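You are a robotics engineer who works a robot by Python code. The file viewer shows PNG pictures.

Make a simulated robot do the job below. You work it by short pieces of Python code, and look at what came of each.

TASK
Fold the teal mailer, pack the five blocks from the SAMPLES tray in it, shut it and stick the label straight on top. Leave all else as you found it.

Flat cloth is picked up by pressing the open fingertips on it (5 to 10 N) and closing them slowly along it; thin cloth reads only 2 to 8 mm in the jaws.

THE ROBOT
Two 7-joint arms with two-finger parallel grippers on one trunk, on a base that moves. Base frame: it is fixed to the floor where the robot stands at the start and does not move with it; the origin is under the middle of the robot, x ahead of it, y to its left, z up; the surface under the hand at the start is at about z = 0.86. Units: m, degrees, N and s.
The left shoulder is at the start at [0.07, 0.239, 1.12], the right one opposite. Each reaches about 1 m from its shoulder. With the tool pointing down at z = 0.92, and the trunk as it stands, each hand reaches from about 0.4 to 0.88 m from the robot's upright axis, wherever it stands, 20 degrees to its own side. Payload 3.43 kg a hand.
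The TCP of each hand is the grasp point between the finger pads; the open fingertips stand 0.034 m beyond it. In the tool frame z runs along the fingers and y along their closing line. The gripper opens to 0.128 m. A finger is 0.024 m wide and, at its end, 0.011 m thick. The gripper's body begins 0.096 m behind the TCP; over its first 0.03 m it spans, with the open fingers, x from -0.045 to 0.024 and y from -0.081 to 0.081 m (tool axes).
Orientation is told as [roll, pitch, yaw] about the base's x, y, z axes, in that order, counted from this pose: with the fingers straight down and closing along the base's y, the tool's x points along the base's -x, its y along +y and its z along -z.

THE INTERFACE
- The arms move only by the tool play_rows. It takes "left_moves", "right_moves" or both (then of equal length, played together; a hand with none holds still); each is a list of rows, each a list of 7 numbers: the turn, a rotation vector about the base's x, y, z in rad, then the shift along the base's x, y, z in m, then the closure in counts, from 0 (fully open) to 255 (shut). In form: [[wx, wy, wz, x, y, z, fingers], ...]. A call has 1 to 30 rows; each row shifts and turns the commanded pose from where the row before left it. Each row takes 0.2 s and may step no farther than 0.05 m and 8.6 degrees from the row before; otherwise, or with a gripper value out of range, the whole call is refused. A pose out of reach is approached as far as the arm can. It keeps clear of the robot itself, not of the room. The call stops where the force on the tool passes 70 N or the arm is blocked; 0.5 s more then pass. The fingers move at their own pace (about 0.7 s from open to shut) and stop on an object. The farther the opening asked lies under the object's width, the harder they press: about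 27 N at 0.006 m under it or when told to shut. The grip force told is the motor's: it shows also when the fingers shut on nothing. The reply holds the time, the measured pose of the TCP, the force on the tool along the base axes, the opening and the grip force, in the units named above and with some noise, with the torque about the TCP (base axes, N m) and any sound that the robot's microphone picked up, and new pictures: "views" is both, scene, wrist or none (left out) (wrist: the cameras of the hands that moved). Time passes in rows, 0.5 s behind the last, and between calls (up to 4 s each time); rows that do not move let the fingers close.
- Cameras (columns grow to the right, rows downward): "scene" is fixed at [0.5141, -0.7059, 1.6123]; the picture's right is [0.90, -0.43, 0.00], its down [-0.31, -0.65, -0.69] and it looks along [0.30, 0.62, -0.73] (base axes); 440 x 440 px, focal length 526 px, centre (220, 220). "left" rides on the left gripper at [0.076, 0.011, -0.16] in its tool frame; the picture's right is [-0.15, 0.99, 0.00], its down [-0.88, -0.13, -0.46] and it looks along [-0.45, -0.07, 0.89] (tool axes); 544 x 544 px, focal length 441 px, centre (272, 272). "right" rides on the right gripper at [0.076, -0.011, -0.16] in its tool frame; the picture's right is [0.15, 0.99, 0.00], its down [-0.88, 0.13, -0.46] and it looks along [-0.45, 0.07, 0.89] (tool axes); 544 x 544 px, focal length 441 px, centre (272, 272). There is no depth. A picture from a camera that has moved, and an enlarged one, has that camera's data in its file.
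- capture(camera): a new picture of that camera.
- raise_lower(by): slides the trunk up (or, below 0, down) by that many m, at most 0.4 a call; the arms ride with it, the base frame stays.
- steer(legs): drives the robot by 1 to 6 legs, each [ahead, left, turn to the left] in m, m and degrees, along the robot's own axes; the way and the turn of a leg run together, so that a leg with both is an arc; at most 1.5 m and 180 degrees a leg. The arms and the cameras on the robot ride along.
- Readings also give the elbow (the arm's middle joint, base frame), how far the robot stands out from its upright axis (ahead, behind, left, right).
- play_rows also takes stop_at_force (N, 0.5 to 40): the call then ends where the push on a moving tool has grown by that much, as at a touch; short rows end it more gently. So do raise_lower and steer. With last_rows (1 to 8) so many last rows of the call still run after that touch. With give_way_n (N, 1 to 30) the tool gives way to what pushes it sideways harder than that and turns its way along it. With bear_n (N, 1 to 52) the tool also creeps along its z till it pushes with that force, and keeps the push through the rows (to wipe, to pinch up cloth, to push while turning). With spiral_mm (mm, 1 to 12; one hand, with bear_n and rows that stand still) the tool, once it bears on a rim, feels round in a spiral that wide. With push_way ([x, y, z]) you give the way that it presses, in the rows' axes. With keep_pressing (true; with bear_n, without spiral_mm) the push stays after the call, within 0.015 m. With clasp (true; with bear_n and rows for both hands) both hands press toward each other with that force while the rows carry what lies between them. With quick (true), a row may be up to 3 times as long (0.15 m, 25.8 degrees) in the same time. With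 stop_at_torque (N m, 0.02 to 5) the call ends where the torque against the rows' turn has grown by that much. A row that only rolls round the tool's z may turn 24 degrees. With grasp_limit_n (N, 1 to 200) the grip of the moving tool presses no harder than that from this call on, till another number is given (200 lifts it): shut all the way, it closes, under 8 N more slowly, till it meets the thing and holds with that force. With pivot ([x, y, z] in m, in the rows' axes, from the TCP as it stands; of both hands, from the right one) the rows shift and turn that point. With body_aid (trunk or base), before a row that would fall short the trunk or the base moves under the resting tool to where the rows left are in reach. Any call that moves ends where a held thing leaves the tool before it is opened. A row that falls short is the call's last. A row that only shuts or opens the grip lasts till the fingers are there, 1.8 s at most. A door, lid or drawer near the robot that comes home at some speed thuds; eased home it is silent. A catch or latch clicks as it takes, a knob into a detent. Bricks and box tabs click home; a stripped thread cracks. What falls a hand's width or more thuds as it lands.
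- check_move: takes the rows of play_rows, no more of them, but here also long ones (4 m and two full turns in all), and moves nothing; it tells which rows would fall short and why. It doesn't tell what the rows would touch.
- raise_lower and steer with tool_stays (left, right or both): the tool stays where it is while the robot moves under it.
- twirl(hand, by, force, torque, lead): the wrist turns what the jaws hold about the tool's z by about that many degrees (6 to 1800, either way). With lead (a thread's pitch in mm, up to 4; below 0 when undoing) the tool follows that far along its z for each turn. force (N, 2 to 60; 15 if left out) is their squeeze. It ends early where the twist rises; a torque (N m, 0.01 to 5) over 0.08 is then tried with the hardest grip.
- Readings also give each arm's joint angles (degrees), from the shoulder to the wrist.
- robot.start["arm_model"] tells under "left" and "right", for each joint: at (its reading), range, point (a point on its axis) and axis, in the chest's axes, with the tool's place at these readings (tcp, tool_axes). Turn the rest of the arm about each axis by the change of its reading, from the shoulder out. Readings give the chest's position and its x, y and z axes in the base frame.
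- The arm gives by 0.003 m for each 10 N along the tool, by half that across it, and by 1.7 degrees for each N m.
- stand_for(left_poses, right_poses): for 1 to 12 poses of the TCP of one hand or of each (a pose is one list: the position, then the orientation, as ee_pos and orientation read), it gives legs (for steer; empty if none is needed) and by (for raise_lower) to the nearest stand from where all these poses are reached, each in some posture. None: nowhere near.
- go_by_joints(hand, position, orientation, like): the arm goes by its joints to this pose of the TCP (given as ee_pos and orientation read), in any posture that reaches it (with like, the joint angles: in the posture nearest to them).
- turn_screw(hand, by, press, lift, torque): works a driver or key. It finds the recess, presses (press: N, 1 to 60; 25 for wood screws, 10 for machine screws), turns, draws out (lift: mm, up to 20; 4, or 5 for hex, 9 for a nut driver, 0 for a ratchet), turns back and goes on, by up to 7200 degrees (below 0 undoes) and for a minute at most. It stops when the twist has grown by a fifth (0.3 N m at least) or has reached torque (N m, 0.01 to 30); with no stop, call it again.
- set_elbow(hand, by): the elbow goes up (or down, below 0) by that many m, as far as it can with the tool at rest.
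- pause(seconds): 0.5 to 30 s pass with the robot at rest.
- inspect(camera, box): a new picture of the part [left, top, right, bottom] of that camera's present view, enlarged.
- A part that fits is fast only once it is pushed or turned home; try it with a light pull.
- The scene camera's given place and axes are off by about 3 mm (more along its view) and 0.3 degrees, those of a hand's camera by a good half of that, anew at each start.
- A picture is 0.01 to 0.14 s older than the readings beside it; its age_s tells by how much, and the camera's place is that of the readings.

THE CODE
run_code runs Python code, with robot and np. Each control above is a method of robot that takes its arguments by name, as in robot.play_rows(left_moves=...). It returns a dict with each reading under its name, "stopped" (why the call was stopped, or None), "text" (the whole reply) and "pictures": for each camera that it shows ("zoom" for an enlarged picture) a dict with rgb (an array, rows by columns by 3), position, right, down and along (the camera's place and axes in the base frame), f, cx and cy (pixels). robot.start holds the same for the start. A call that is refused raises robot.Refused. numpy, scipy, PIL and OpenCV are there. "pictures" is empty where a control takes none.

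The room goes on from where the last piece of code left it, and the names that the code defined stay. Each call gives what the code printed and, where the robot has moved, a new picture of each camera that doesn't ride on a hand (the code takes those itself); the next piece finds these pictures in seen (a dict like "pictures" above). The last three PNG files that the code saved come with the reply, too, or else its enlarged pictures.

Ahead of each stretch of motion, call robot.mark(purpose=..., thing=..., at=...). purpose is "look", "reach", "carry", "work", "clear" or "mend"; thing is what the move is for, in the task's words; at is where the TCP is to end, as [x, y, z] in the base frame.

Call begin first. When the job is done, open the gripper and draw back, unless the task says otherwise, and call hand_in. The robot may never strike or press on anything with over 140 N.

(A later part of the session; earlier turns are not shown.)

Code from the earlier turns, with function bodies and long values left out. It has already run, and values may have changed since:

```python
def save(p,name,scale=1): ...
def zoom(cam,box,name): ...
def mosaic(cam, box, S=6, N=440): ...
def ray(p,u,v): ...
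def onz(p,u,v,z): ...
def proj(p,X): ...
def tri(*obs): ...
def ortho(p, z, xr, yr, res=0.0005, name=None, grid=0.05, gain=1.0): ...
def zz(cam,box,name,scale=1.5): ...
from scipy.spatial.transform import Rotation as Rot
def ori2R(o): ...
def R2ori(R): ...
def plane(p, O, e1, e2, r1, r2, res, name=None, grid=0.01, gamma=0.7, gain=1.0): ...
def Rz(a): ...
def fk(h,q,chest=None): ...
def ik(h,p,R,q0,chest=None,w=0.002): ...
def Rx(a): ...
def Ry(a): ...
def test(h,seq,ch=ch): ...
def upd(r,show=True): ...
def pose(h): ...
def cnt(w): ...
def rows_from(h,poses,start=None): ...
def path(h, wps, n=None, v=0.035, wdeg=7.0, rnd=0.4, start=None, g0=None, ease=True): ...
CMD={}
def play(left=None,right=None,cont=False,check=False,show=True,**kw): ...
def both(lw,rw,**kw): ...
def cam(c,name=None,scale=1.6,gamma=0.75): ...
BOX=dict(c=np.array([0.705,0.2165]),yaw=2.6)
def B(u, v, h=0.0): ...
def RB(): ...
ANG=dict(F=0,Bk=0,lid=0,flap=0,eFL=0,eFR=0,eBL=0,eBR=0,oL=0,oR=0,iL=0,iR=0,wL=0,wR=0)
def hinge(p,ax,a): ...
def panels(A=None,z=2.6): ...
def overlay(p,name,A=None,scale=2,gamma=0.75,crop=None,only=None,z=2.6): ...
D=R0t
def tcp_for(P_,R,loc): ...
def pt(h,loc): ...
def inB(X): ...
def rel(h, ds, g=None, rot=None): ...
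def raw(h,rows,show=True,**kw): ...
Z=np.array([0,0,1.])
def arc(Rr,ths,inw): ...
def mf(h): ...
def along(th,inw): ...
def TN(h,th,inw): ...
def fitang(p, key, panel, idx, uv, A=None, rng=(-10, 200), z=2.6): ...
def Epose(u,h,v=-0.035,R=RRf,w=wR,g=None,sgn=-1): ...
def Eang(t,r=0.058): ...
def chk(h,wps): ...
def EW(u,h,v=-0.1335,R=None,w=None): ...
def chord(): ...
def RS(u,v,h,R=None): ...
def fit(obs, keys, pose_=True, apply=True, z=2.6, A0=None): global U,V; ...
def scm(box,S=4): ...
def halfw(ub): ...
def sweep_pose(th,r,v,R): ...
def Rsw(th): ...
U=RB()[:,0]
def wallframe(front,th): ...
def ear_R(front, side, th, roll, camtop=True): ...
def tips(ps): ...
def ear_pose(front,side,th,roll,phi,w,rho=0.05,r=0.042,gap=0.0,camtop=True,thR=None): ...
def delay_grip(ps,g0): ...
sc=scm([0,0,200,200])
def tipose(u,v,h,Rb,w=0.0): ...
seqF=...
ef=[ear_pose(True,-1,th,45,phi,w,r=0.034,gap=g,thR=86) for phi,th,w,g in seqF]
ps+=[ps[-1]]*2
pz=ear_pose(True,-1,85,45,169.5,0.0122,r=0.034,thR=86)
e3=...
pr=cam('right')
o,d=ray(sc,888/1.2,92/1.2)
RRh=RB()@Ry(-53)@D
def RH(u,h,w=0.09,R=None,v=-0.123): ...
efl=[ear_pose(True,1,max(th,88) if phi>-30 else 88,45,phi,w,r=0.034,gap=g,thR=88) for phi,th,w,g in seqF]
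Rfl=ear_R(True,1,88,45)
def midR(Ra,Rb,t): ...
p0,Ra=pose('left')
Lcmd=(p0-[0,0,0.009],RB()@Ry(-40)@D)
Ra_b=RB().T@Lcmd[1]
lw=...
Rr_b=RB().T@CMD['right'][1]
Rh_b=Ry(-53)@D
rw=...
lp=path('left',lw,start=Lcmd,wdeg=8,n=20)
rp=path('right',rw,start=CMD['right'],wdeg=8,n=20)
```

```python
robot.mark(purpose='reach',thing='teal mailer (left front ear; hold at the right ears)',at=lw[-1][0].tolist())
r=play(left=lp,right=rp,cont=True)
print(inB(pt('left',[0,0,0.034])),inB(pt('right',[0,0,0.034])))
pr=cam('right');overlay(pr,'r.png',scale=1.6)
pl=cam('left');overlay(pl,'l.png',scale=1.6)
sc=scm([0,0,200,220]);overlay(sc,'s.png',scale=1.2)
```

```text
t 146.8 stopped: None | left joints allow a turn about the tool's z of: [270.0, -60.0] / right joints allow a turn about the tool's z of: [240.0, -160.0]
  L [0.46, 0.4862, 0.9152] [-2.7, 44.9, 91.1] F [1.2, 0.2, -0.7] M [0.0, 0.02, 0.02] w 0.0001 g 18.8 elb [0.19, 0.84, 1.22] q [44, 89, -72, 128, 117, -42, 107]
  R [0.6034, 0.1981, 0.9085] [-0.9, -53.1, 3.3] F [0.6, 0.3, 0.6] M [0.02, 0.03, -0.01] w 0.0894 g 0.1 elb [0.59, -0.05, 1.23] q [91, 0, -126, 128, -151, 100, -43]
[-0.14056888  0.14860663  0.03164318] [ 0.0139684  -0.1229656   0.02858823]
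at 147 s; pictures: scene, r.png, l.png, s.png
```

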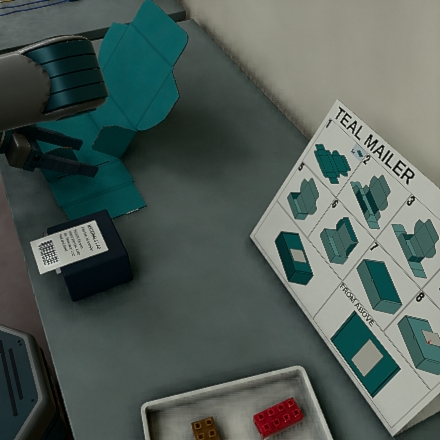

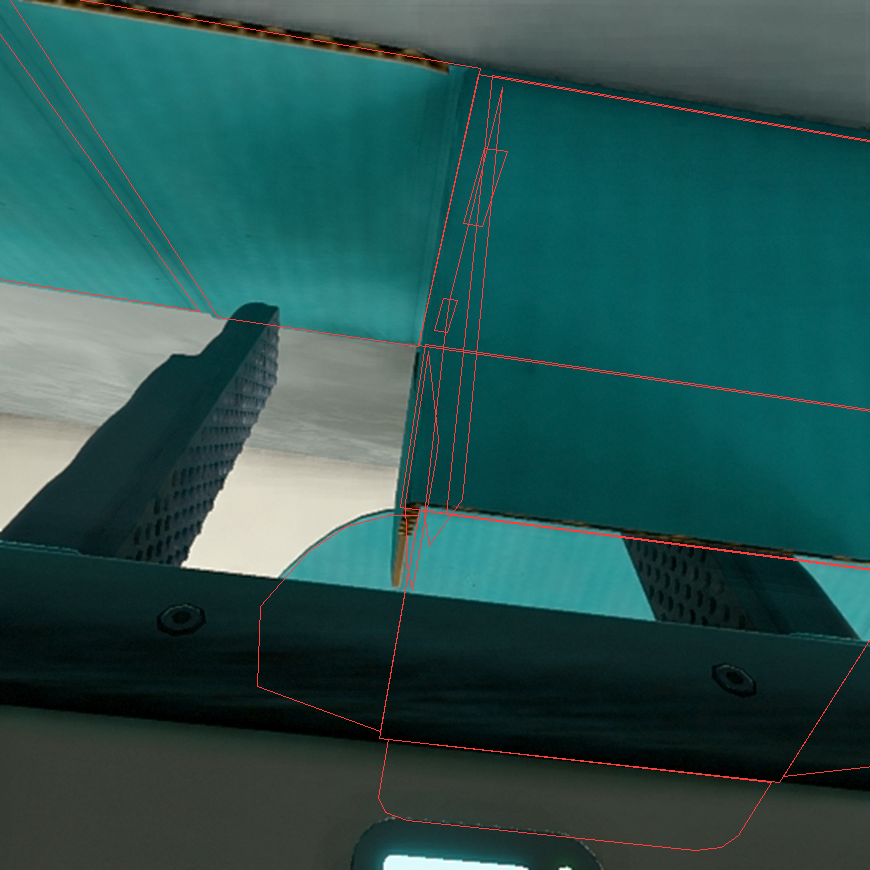

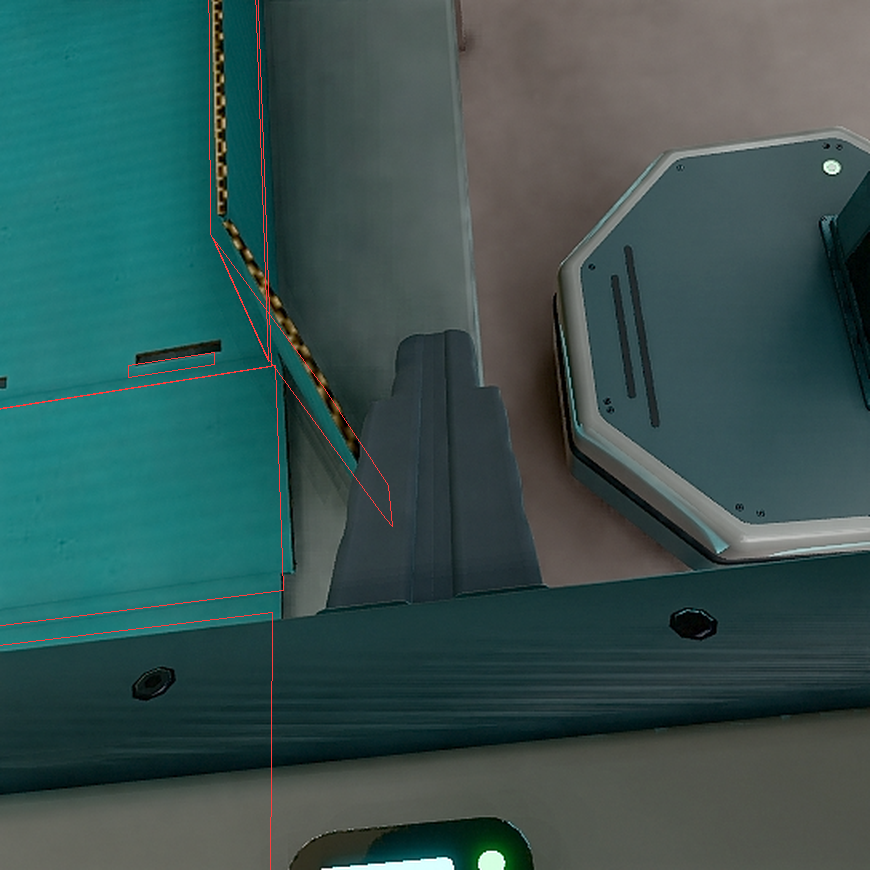

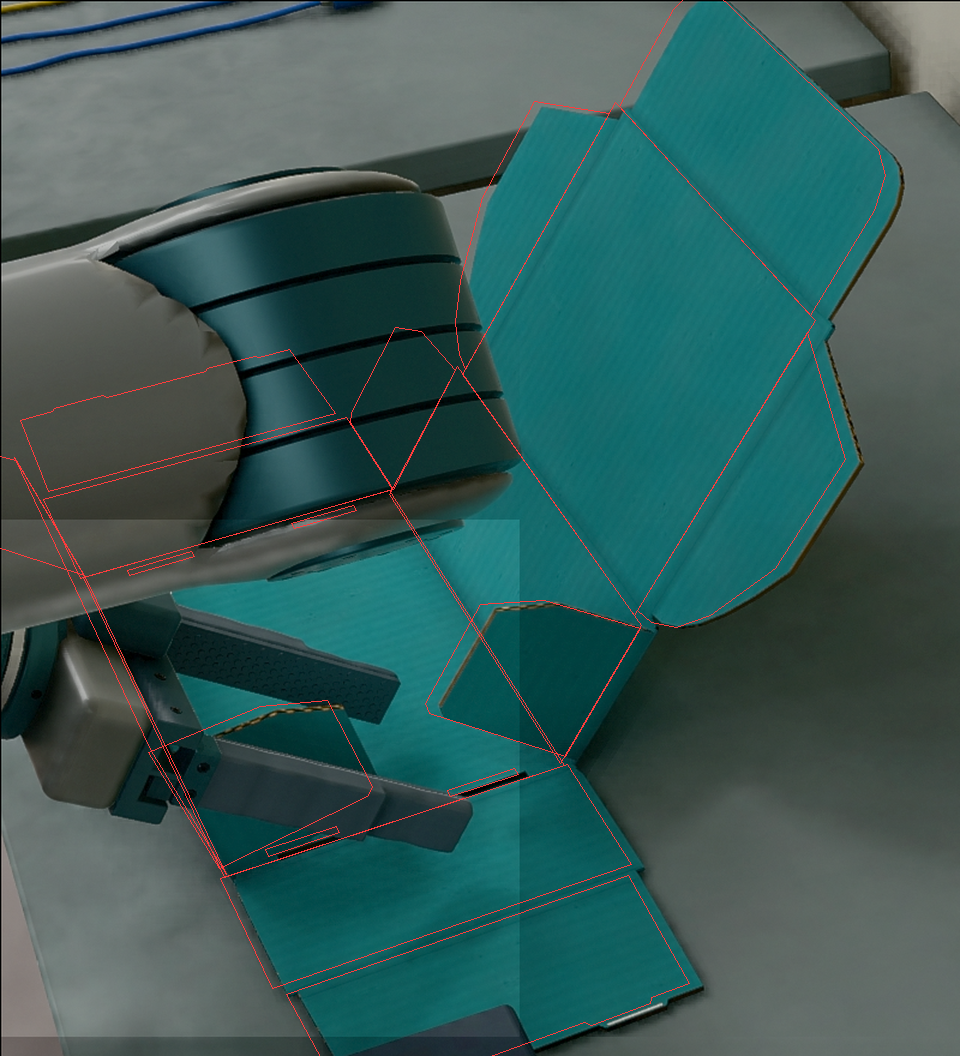

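```python
fit([(sc,1.2,'iR',10,(703,987)),(sc,1.2,'oR',2,(641,868)),(sc,1.2,'s1R',1,(524,772)),(sc,1.2,'lid',1,(832,327)),(sc,1.2,'wR',5,(860,462)),(sc,1.2,'wL',5,(541,107)),
     (pl,1.6,'s-1L',1,(220,340)),(pl,1.6,'s-1L',3,(136,364)),(pl,1.6,'oL',1,(295,572)),(pl,1.6,'F',2,(218,215)),(pl,1.6,'eFL',(4,5),(310,400)),(pr,1.6,'F',1,(412,508))],['Bk','F','eFL'])
overlay(pr,'r.png',scale=1.6);overlay(pl,'l.png',scale=1.6)
```

```text
c [0.6104 0.3169] yaw 3.85 {'Bk': 50.4, 'F': 80.0, 'eFL': -20.6} res mm [-0.4 -0.6  0.2 -0.6 -1.2 -0.1 -0.6 -0.2  0.8  0.6 -0.8  0.9 -0.3 -0.4
 -0.8  0.7 -0.7  0.1  0.1 -0.3  0.  -1.   0.4]
at 147 s; pictures: r.png, l.png
```

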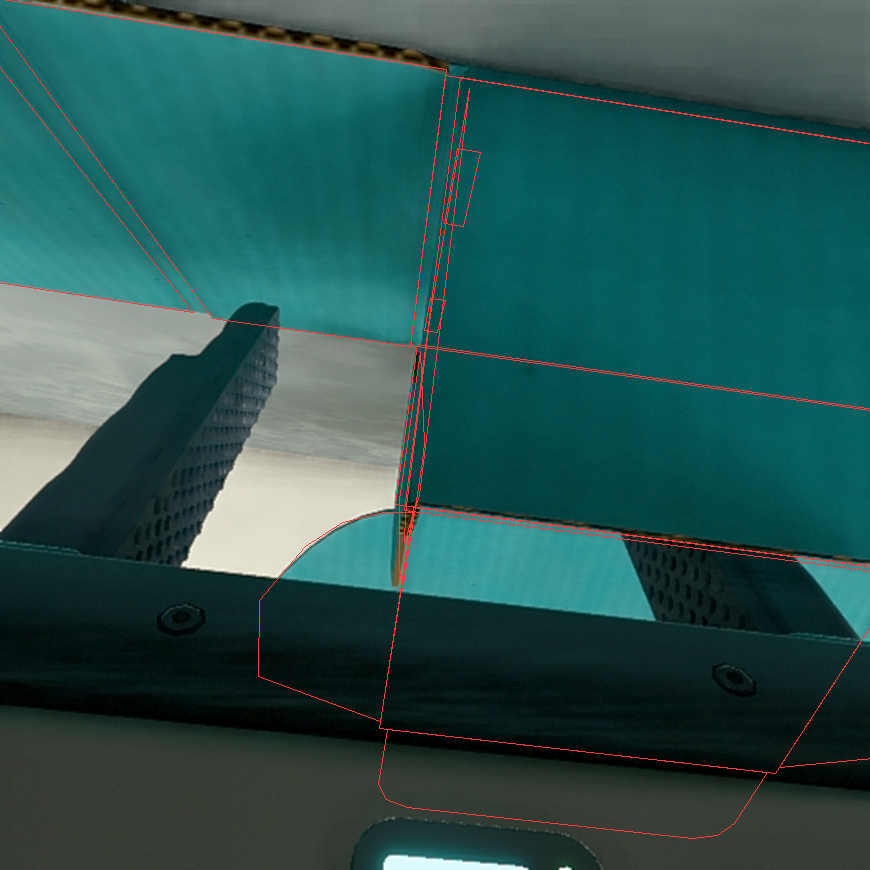

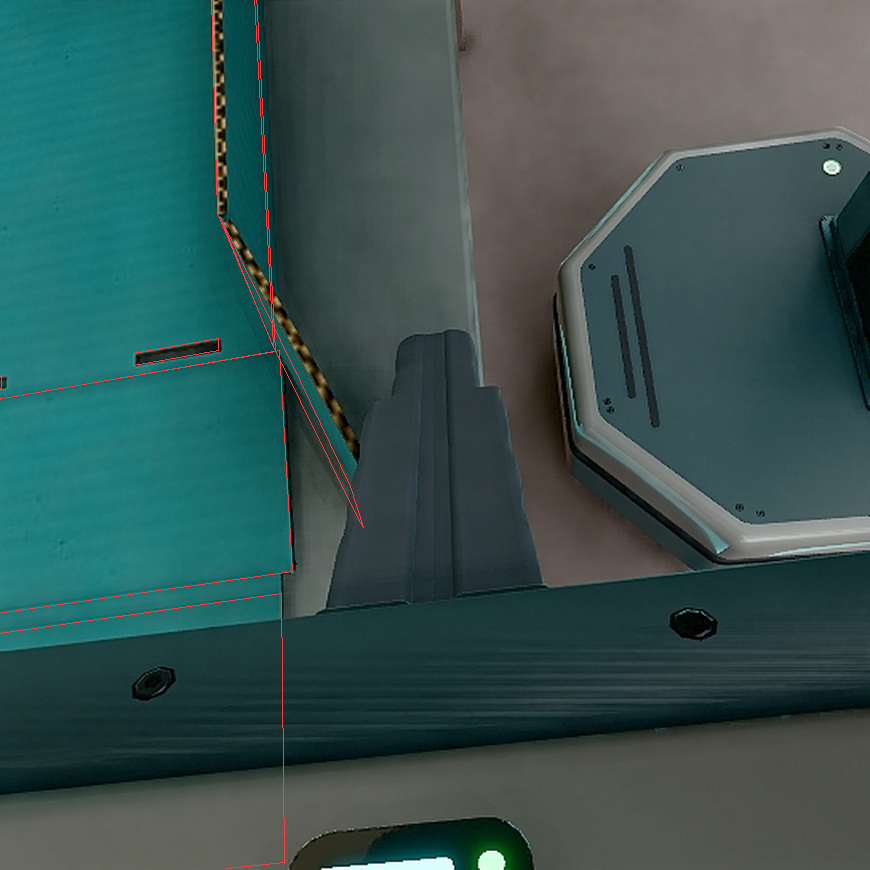

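```python
RRh=RB()@Ry(-52)@D
robot.mark(purpose='work',thing='teal mailer (hold the base, front wall upright)',at=RH(0.029,0.0126)[0].tolist())
rp=path('right',[RH(0.018,0.0175),RH(0.029,0.0155)],n=5)
r=play(right=rp)
print(inB(pt('right',[0,0,0.034])))
r=raw('right',rel('right',[-Z*0.0015]*2+[Z*0]*4),bear_n=22,push_way=[0,0,-1],keep_pressing=True)
print(inB(pt('right',[0,0,0.034])))
pl=cam('left');overlay(pl,'l.png',dict(F=88),scale=1.6)
sc=scm([0,100,160,230],S=6);overlay(sc,'s.png',dict(F=88),scale=1.2)
```

```text
t 148.3 stopped: None | right joints allow a turn about the tool's z of: [240.0, -150.0]
  L [0.4594, 0.4851, 0.9143] [-2.7, 44.9, 91.1] F [-0.1, 0.5, -0.1] M [-0.01, -0.02, -0.02] w 0.0001 g 19.3 elb [0.19, 0.84, 1.22] q [44, 89, -72, 128, 116, -42, 107]
  R [0.6198, 0.1958, 0.896] [0.5, -51.9, 4.1] F [0.0, 0.2, 2.5] M [-0.03, 0.12, -0.03] w 0.0894 g 0.0 elb [0.59, -0.06, 1.22] q [91, 2, -128, 126, -154, 95, -44]
[ 0.02800803 -0.12104915  0.01552158]
t 149.6 stopped: None | right joints allow a turn about the tool's z of: [230.0, -150.0]
  L [0.4589, 0.4858, 0.9159] [-2.7, 44.9, 91.0] F [0.5, -0.1, 0.9] M [0.01, -0.02, 0.04] w 0.0001 g 19.2 elb [0.19, 0.83, 1.21] q [44, 89, -72, 128, 116, -42, 107]
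  R [0.6196, 0.1958, 0.8933] [0.2, -53.3, 4.4] F [-0.2, -0.8, 22.0] M [-0.15, -0.24, 0.03] w 0.0894 g 0.0 elb [0.59, -0.05, 1.22] q [90, 2, -128, 125, -155, 95, -44]
[ 0.02831307 -0.12106881  0.01348087]
at 150 s; pictures: scene, l.png, s.png
```

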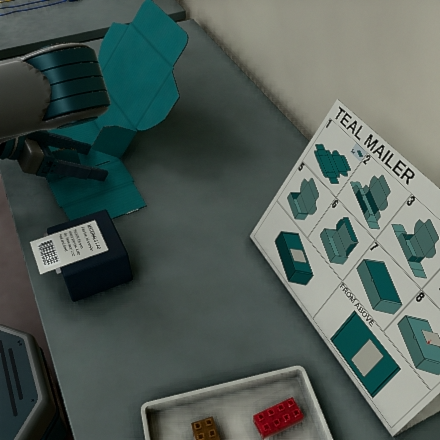

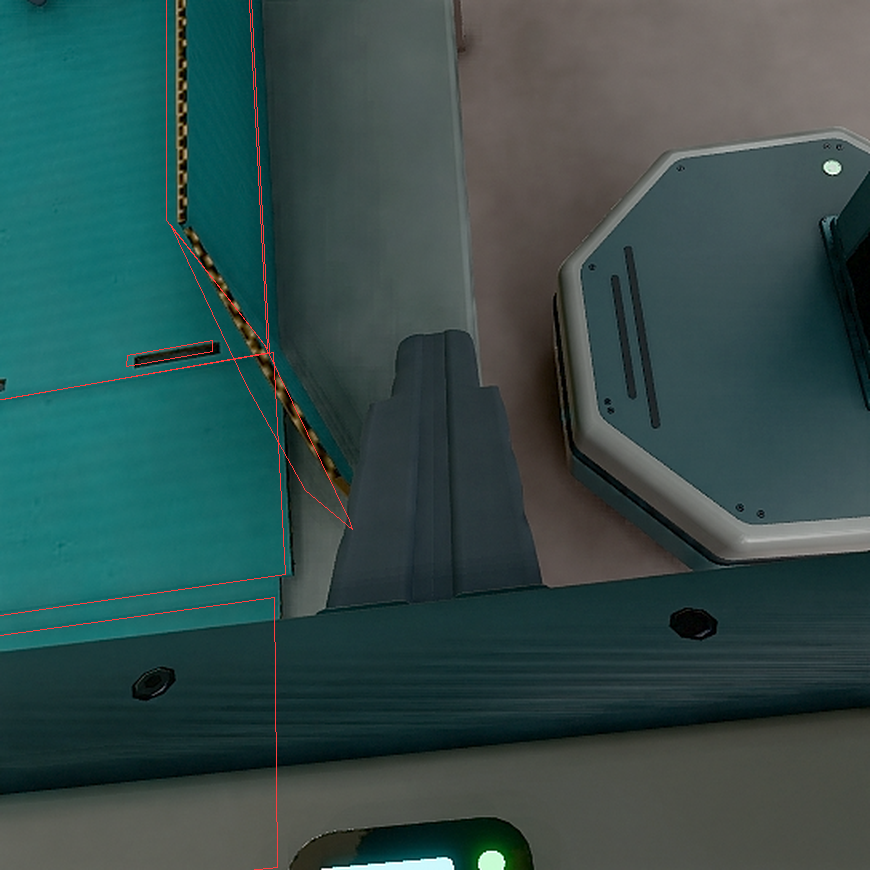

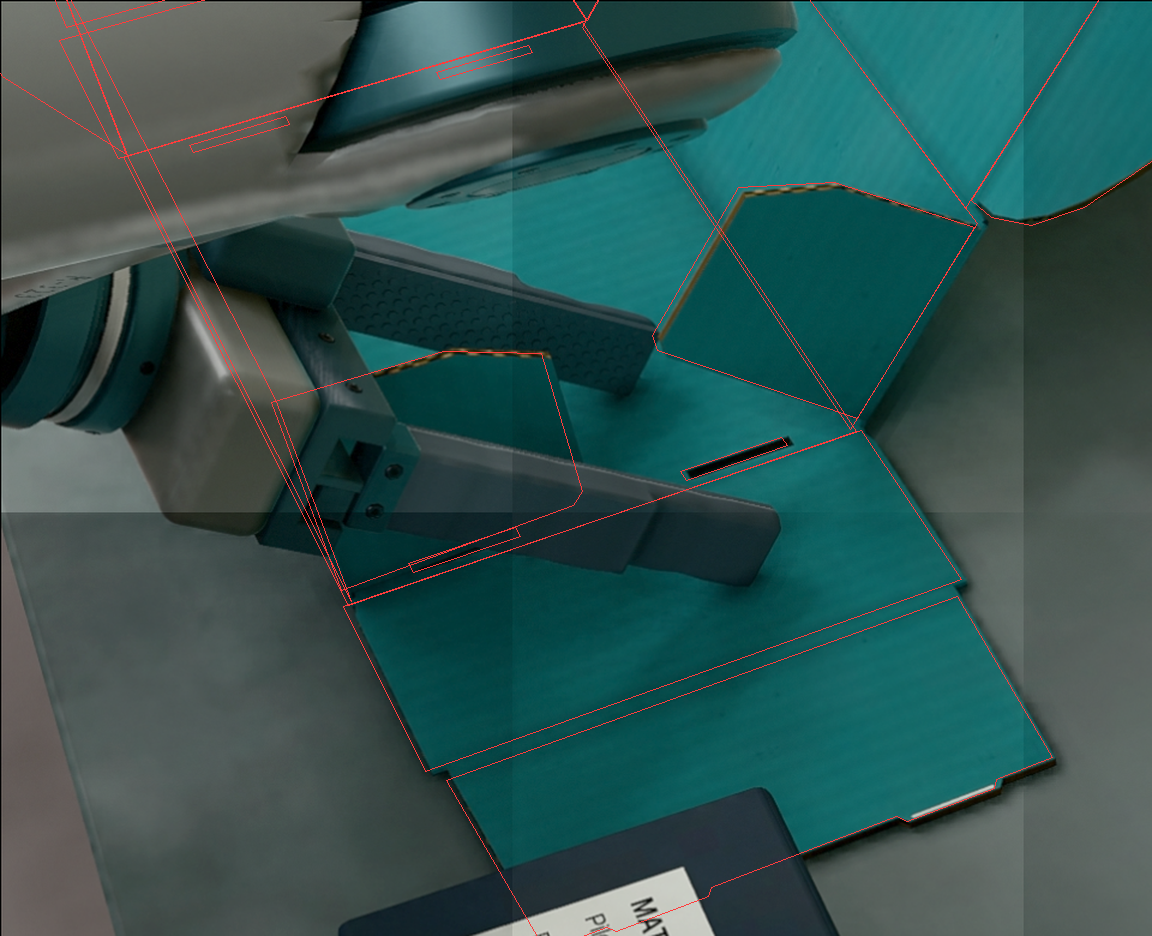

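```python
ANG['F']=88
BOX['c']=np.array([0.6100,0.3168]);BOX['yaw']=4.05;U=RB()[:,0];V=RB()[:,1]
seqFL=[(-20,89,0.0,0),(-10,90,0.0,0),(1,91,0.0,0),(14,91,0.006,0),(28,91,0.02,0),(43,90,0.04,0),(58,89,0.058,0),(73,89,0.07,0),(88,88,0.075,0),(102,88,0.072,0),(116,88,0.062,0),(129,88,0.052,0),(141,88,0.041,0),(152,88,0.030,0),(161,88,0.021,0),(169,88,0.013,0)]
efl=[ear_pose(True,1,th,45,phi,w,r=0.034,gap=g,thR=88) for phi,th,w,g in seqFL]
robot.mark(purpose='work',thing='teal mailer (fold the left front ear in)',at=efl[-1][0].tolist())
ps=delay_grip(efl,255);ps+=[ps[-1]]
r=play(left=ps,check=True)
if 'every row' in r['text']:
    r=play(left=ps)
    pl=cam('left');overlay(pl,'l.png',dict(F=88,eFL=169),scale=1.6)
```

```text
CHECK 18 rows: every row is in reach
t 158.5 stopped: None | left joints allow a turn about the tool's z of: [300.0, -40.0]
  L [0.5277, 0.4108, 0.9203] [-3.0, 45.1, 92.2] F [-0.6, 0.2, -0.6] M [0.02, 0.0, -0.01] w 0.0136 g 0.7 elb [0.28, 0.82, 1.15] q [52, 75, -73, 126, 103, -44, 129]
  R [0.6197, 0.196, 0.8933] [0.2, -53.3, 4.3] F [-1.0, -0.3, 21.6] M [-0.15, -0.3, -0.05] w 0.0894 g 0.1 elb [0.59, -0.06, 1.22] q [90, 2, -128, 125, -155, 96, -44]
at 159 s; pictures: scene, l.png
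```

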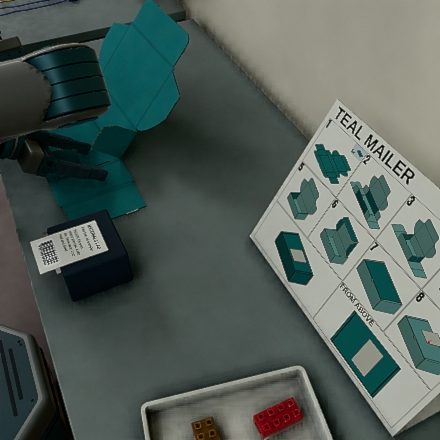

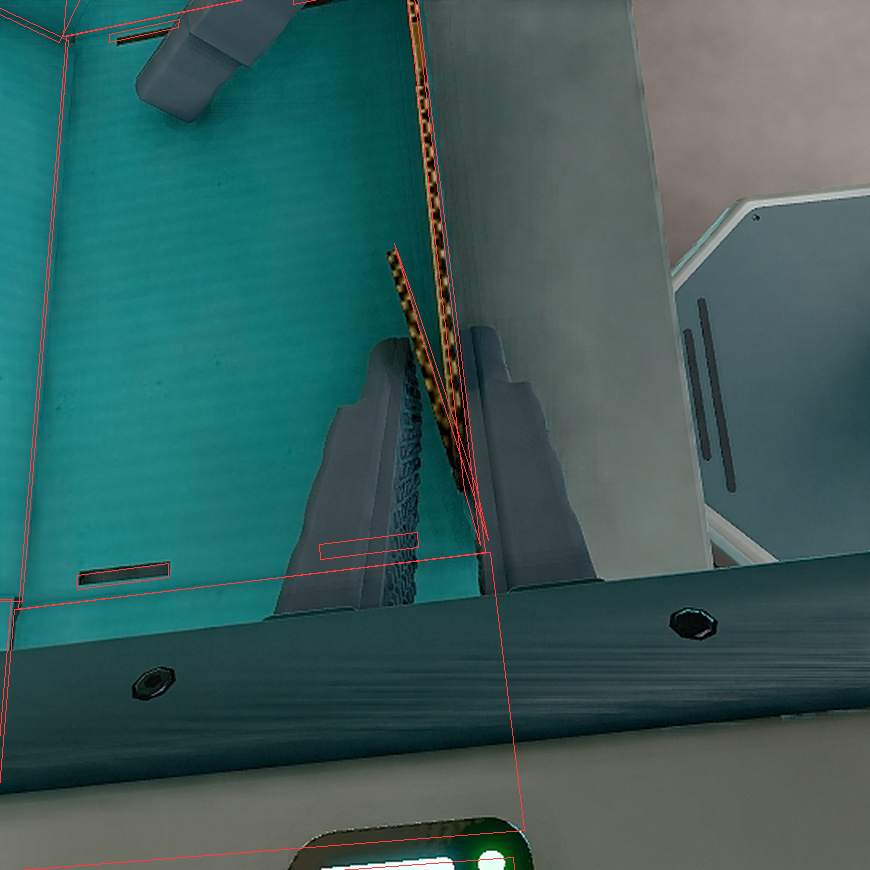

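```python
e3=[ear_pose(True,1,88,45,phi,w,r=0.034,thR=88) for phi,w in [(155,0.03),(135,0.052),(115,0.068),(97,0.076),(80,0.076)]]
seqB=[(0,51,0.0,0.005),(3,58,0.0,0),(8,65,0.0,0),(16,70,0.005,0),(28,72,0.02,0),(43,72,0.04,0),(58,72,0.058,0),(73,71,0.07,0),(88,71,0.075,0),(102,72,0.072,0),(116,74,0.062,0),(129,76,0.052,0),(141,78,0.041,0),(152,80,0.030,0),(161,82,0.021,0),(167,84,0.0155,0)]
ebl=[ear_pose(False,1,th,70,phi,w,gap=g,thR=max(72,th),r=0.045 if th<60 else 0.042) for phi,th,w,g in seqB]
Rbl=ear_R(False,1,72,70)
wp=[tipose(-0.03,0.19,0.05,midR(Rfl,Rbl,0.25),0.04),tipose(0.06,0.228,0.045,midR(Rfl,Rbl,0.85)),tipose(0.135,0.222,0.034,Rbl),ebl[0]]
ap=e3+path('left',wp,start=e3[-1][:2],g0=e3[-1][2],v=0.03)
tips(ebl[:1]+ebl[-1:])
robot.mark(purpose='reach',thing='teal mailer (left back ear)',at=ebl[0][0].tolist())
r=play(left=ap+ebl[1:12],cont=True,check=True)
if 'every row' in r['text']:
    r=play(left=ap,cont=True)
    pl=cam('left');overlay(pl,'l.png',dict(F=88,eFL=90),scale=1.6)
```

```text
[0.128 0.173 0.023] [0.128 0.173 0.023] wrist [0.736 0.759 0.972] 0.0
[0.086 0.076 0.043] [0.071 0.076 0.045] wrist [0.674 0.658 0.997] 0.015
CHECK 28 rows: every row is in reach
t 162.4 stopped: None | left joints allow a turn about the tool's z of: [270.0, -80.0]
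  L [0.7279, 0.531, 0.8936] [43.3, 63.6, 134.5] F [-0.4, 0.4, -0.3] M [0.02, 0.02, -0.02] w 0.0 g 20.2 elb [0.41, 0.72, 1.08] q [54, 50, -65, 52, 146, -87, 92]
  R [0.6209, 0.1956, 0.8933] [0.2, -53.0, 4.3] F [-0.2, 0.1, 21.6] M [-0.12, -0.21, -0.04] w 0.0894 g 0.0 elb [0.59, -0.06, 1.22] q [90, 1, -129, 125, -155, 96, -44]
at 162 s; pictures: scene, l.png
```

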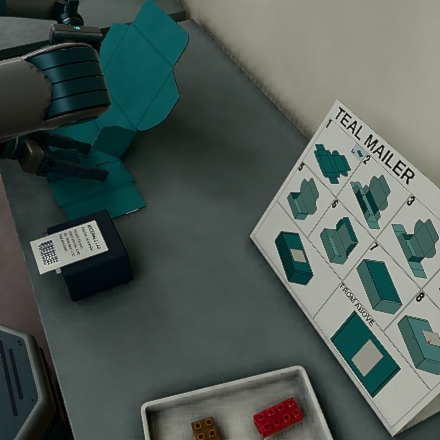

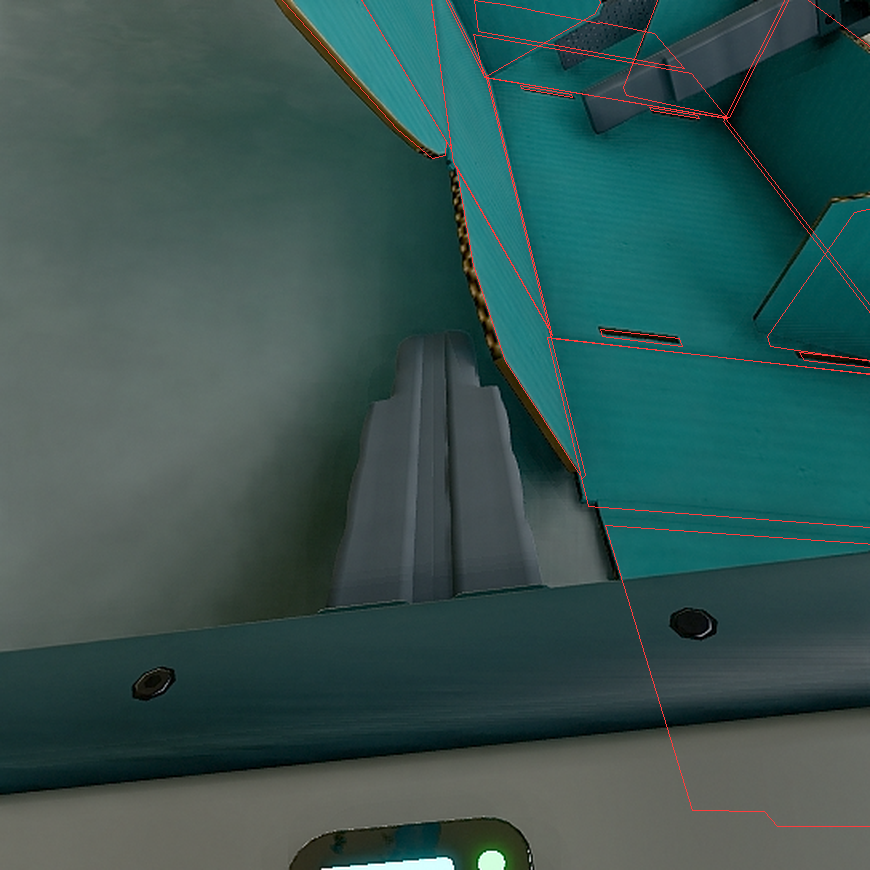

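```python
ANG['eFL']=92
z1=zz('left',[420,80,544,240],'z1.png')
fit([(pl,1.6,'eFL',3,(831,199)),(pl,1.6,'eFL',(2,3),(770,296)),(pl,1.6,'eFL',(3,4),(868,193))],['F','eFL'],pose_=False,apply=False,z=0.2)
fit([(pl,1.6,'eFL',3,(831,199)),(pl,1.6,'eFL',(2,3),(770,296)),(pl,1.6,'eFL',(3,4),(868,193))],['eFL'],pose_=False,apply=False,z=0.2)
pr=cam('right');overlay(pr,'r.png',scale=1.6)
```

```text
c [0.61   0.3168] yaw 4.05 {'F': 89.9, 'eFL': 102.4} res mm [-0.  -0.1 -0.1 -0.1]
c [0.61   0.3168] yaw 4.05 {'eFL': 101.9} res mm [ 4.1 -2.1 -0.9  1. ]
at 162 s; pictures: z1.png, r.png
```

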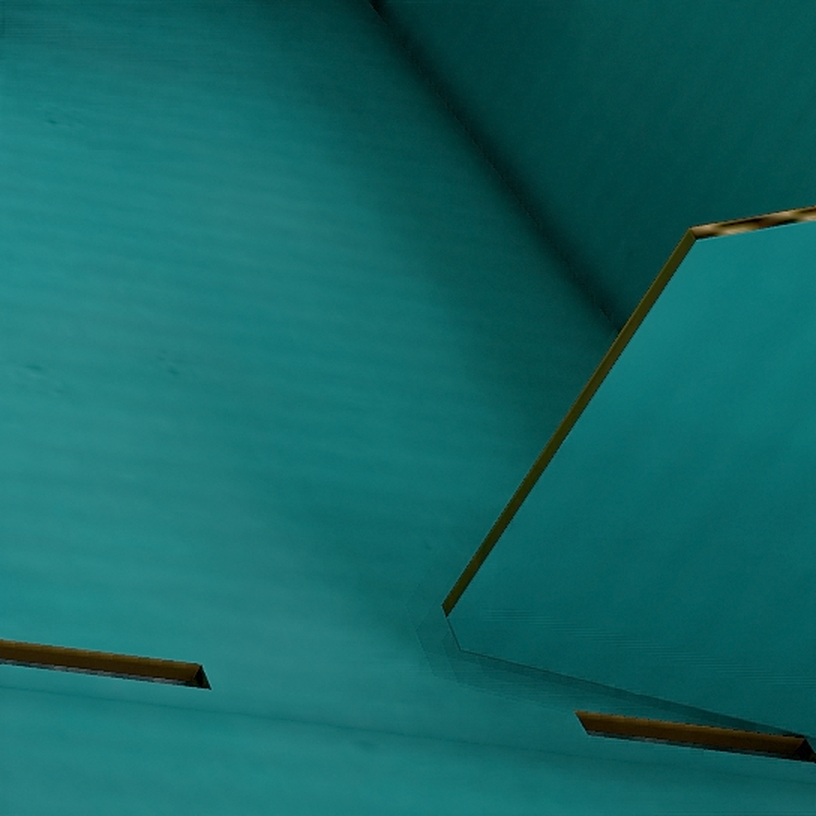

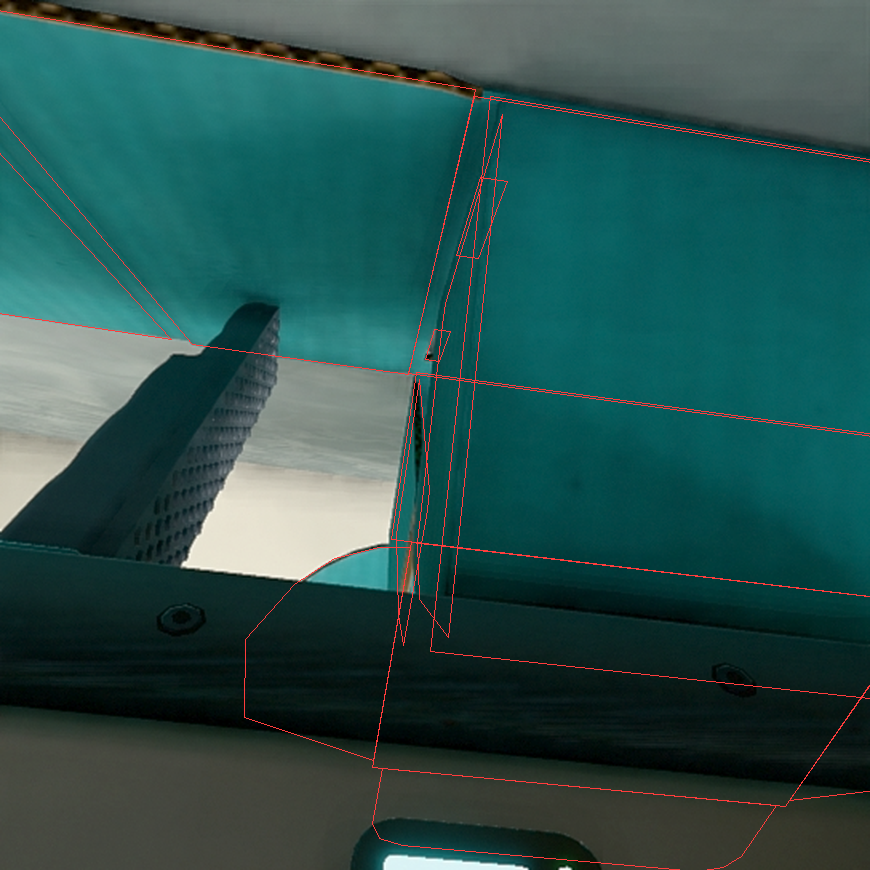

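```python
ANG.update(F=89.5,eFL=101)
def ear_w(front,side,th,roll,phi,**k):
    p,R,g=ear_pose(front,side,th,roll,phi,0.0,**k);O,e,n=wallframe(front,th)
    return float((inB(p+R[:,2]*0.034)-O)@n+0.0014)
for phi in [141,152,158,161]: print(phi,ear_w(False,1,89,70,phi))
seqB=[(3,58,0.0),(8,65,0.0),(16,70,0.005),(28,72,0.02),(43,73,0.04),(58,73,0.058),(73,73,0.07),(88,73,0.072),(102,75,0.068),(116,77,0.058),(129,80,0.047),(141,83,0.036),(151,86,0.0275),(158,88.5,ear_w(False,1,88.5,70,158))]
ebl=[ear_pose(False,1,th,70,phi,w,thR=max(72,th),r=0.045 if th<60 else 0.042) for phi,th,w in seqB]
robot.mark(purpose='work',thing='teal mailer (fold the left back ear in, back wall upright)',at=ebl[-1][0].tolist())
ps=delay_grip(ebl,255)
r=play(left=ps,cont=True,check=True)
if 'every row' in r['text']:
    r=play(left=ps,cont=True)
    ANG.update(Bk=88.5,eBL=158,lid=0,eBR=91)
    pl=cam('left');overlay(pl,'l.png',scale=1.6)
    sc=scm([0,0,180,230],S=5);overlay(sc,'s.png',scale=1.0)
```

```text
141 0.03378305814386029
152 0.026598770550167385
158 0.022082094450681
161 0.019682575057301213
CHECK 15 rows: every row is in reach
t 166.0 stopped: None | left joints allow a turn about the tool's z of: [280.0, -90.0]
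  L [0.6725, 0.4344, 0.914] [4.6, 70.1, 98.5] F [2.4, -0.4, 0.3] M [-0.03, -0.03, -0.06] w 0.0223 g 1.0 elb [0.34, 0.76, 1.07] q [44, 59, -60, 87, 142, -60, 90]
  R [0.621, 0.1955, 0.8933] [0.1, -53.3, 4.2] F [-0.4, 0.2, 22.2] M [-0.11, -0.29, -0.02] w 0.0896 g 0.1 elb [0.59, -0.06, 1.22] q [90, 1, -129, 125, -155, 96, -44]
at 166 s; pictures: scene, l.png, s.png
```

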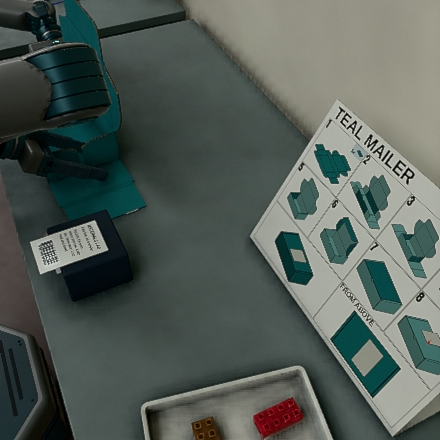

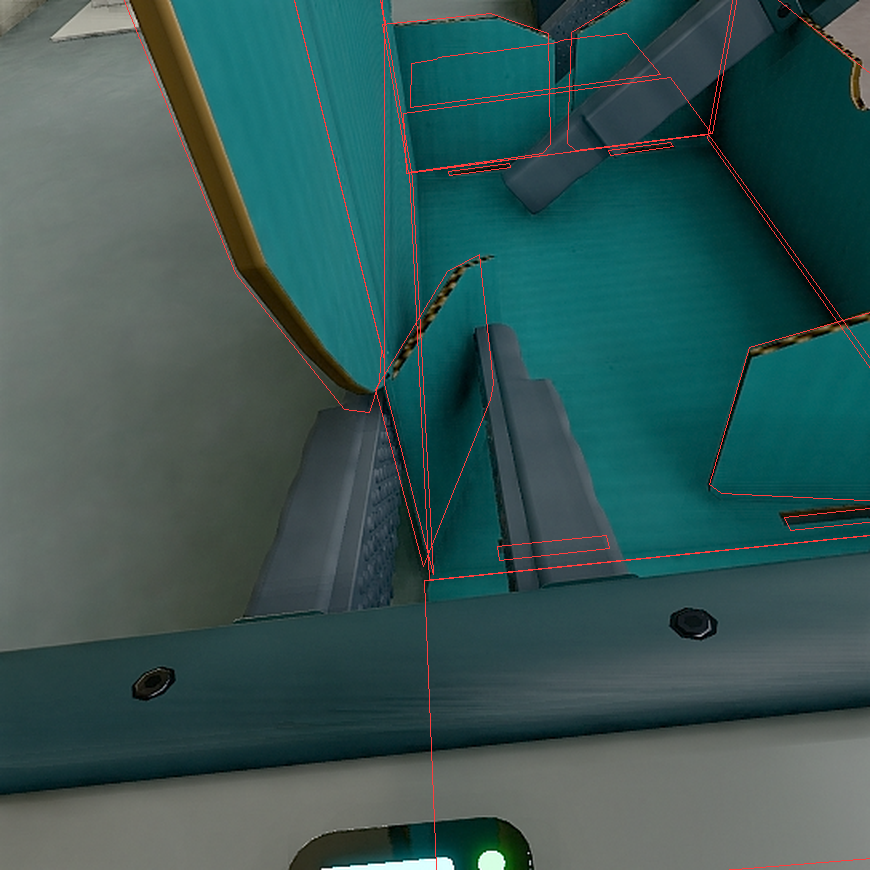

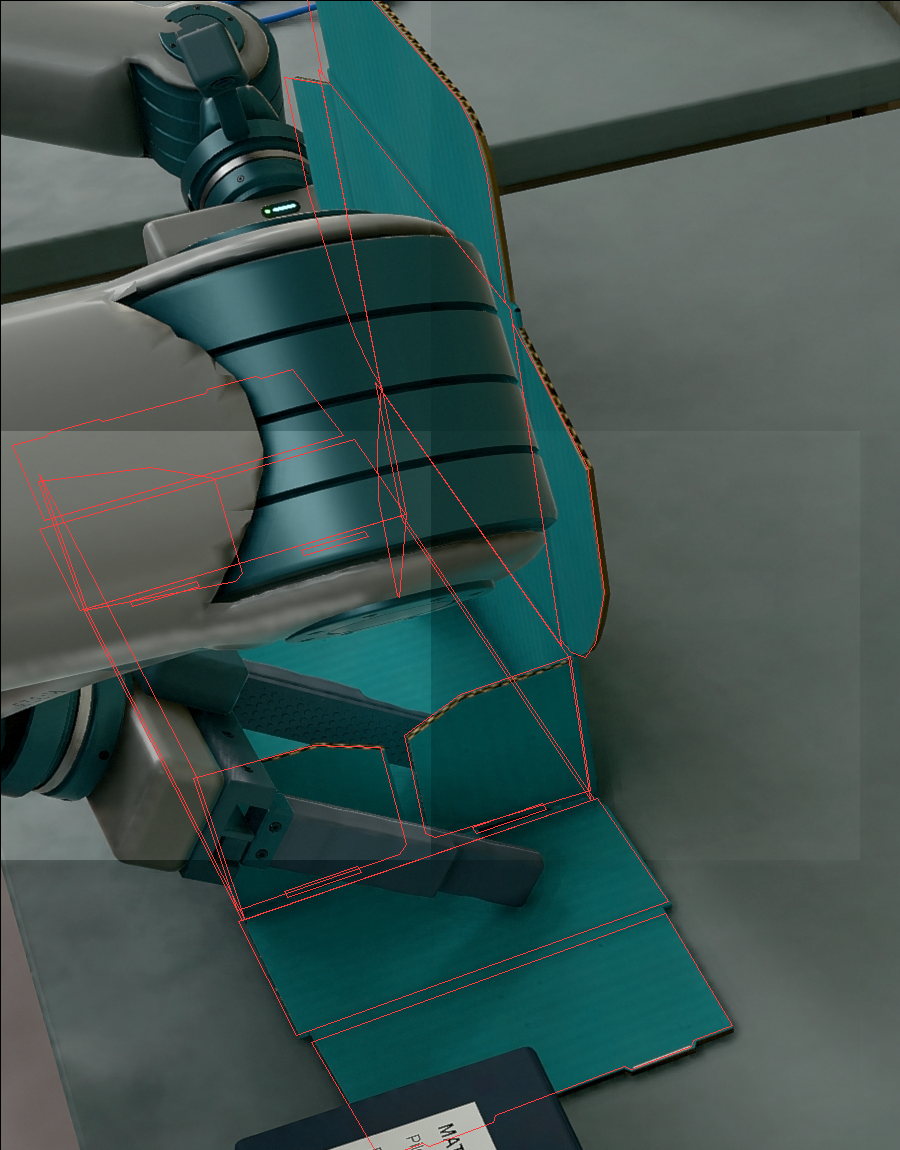

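```python
robot.mark(purpose='work',thing='teal mailer (pinch the right ears)',at=pose('right')[0].tolist())
rows=rel('right',[Z*0.003,Z*0.0015-V*0.0015])
rows+=rel('right',[Z*0],g=cnt(0.04))+rel('right',[Z*0],g=cnt(0.012))+rel('right',[Z*0]*3,g=255)
r=raw('right',rows,bear_n=5,push_way=[0,0,-1])
r=raw('right',rel('right',[-Z*0.002]*2+[Z*0]*4),bear_n=26,push_way=[0,0,-1],keep_pressing=True)
print(inB(pt('right',[0,0,0.034])))
pl=cam('left');overlay(pl,'l.png',scale=1.6)
sc=scm([20,100,160,230],S=6);overlay(sc,'s.png',scale=1.2)
```

```text
t 168.4 stopped: None | right joints allow a turn about the tool's z of: [240.0, -150.0]
  L [0.6729, 0.4346, 0.9143] [5.0, 70.2, 98.9] F [0.6, -0.2, 1.4] M [0.01, 0.02, -0.05] w 0.022 g 0.6 elb [0.34, 0.76, 1.07] q [44, 59, -60, 87, 142, -60, 90]
  R [0.6208, 0.1933, 0.8934] [0.3, -52.1, 4.3] F [-1.5, -0.3, 5.7] M [-0.05, 0.1, 0.27] w 0.0024 g 26.7 elb [0.59, -0.06, 1.22] q [91, 2, -128, 126, -154, 95, -44]
t 169.8 stopped: None | right joints allow a turn about the tool's z of: [230.0, -150.0]
  L [0.6725, 0.4346, 0.9143] [5.0, 70.2, 98.9] F [2.2, 1.1, 0.5] M [0.0, 0.02, -0.06] w 0.0224 g 1.7 elb [0.34, 0.76, 1.07] q [44, 59, -60, 87, 142, -60, 90]
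  R [0.6209, 0.1934, 0.8932] [0.4, -52.1, 4.2] F [0.8, -4.4, 26.0] M [-0.09, 0.76, 0.39] w 0.0028 g 27.1 elb [0.59, -0.06, 1.22] q [91, 2, -128, 125, -154, 94, -44]
[ 0.0289849  -0.12355408  0.01281481]
at 170 s; pictures: scene, l.png, s.png
```

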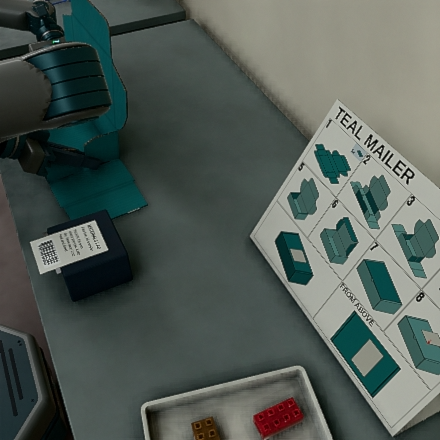

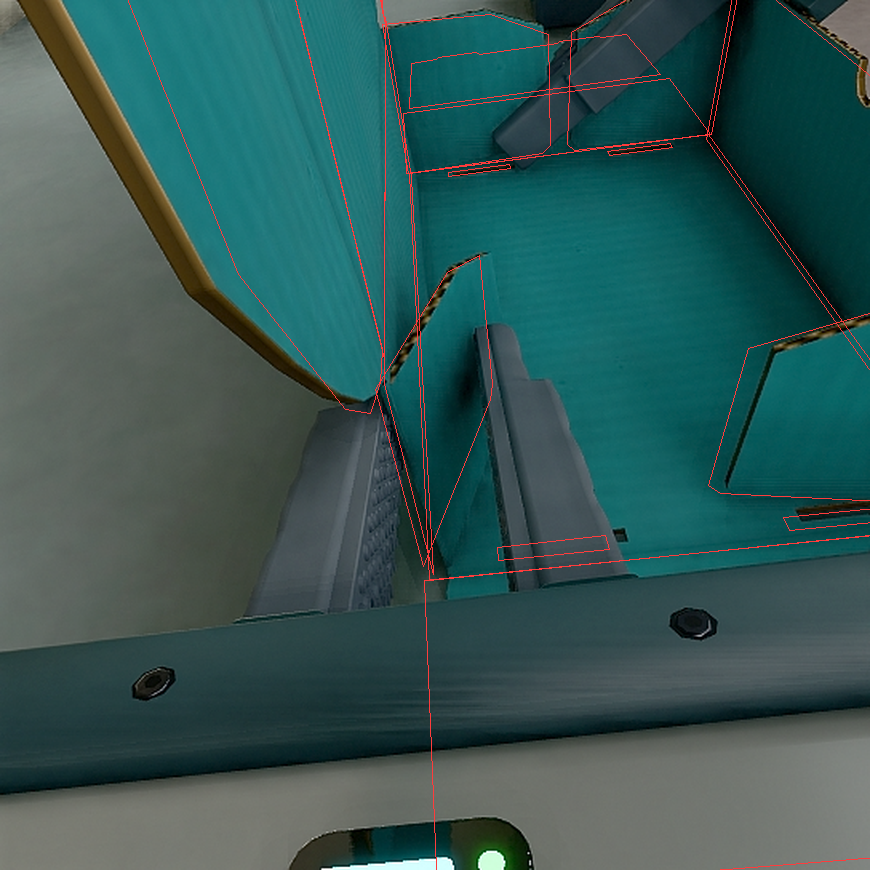

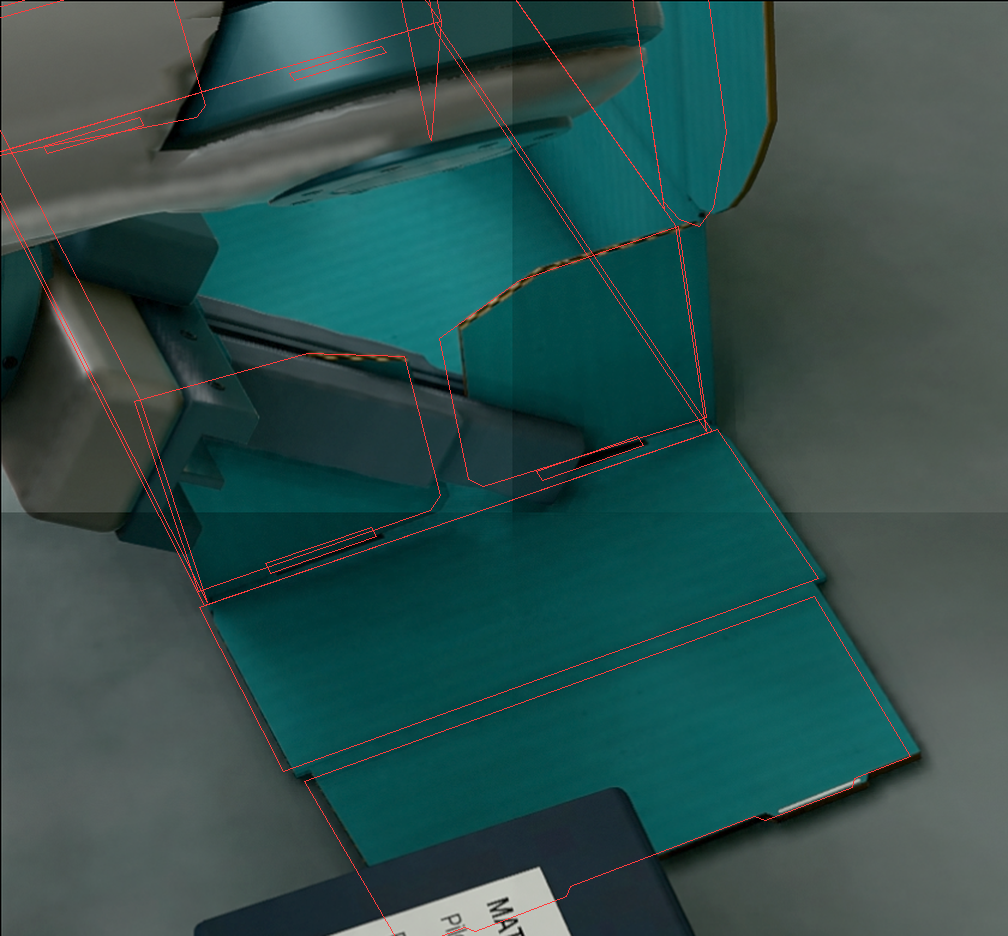

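```python
s2=scm([0,0,180,230],S=5)
fit([(sc,1.2,'iR',10,(919,751)),(sc,1.2,'oR',2,(826,578)),(sc,1.2,'oR',1,(294,774)),(sc,1.2,'s1R',1,(641,437)),(sc,1.2,'eBR',3,(459,325)),(sc,1.2,'eBR',4,(540,267)),(sc,1.2,'eFR',3,(407,354)),(sc,1.2,'Bk',1,(699,218)),
     (pl,1.6,'s-1L',0,(795,510)),(pl,1.6,'s1L',0,(625,528)),(pl,1.6,'eFL',3,(772,349)),(pl,1.6,'eBR',4,(486,11)),(pl,1.6,'wL',4,(205,290))],['Bk','F','eFL','eBR','eFR','lid'])
overlay(s2,'s.png',scale=1.0);overlay(pl,'l.png',scale=1.6)
```

```text
c [0.608  0.3151] yaw 5.31 {'Bk': 85.0, 'F': 89.0, 'eFL': 98.4, 'eBR': 90.8, 'eFR': 91.2, 'lid': -0.3} res mm [ 1.4  0.3 -0.1 -0.6  0.4  0.8 -0.4  0.1 -1.7  0.2 -1.2  0.8 -0.8  0.6
 -1.9  0.6  0.6  0.2 -1.1  1.2 -0.4  0.1 -3.7 -1.  -0.1 -0.3]
at 170 s; pictures: s.png, l.png
```

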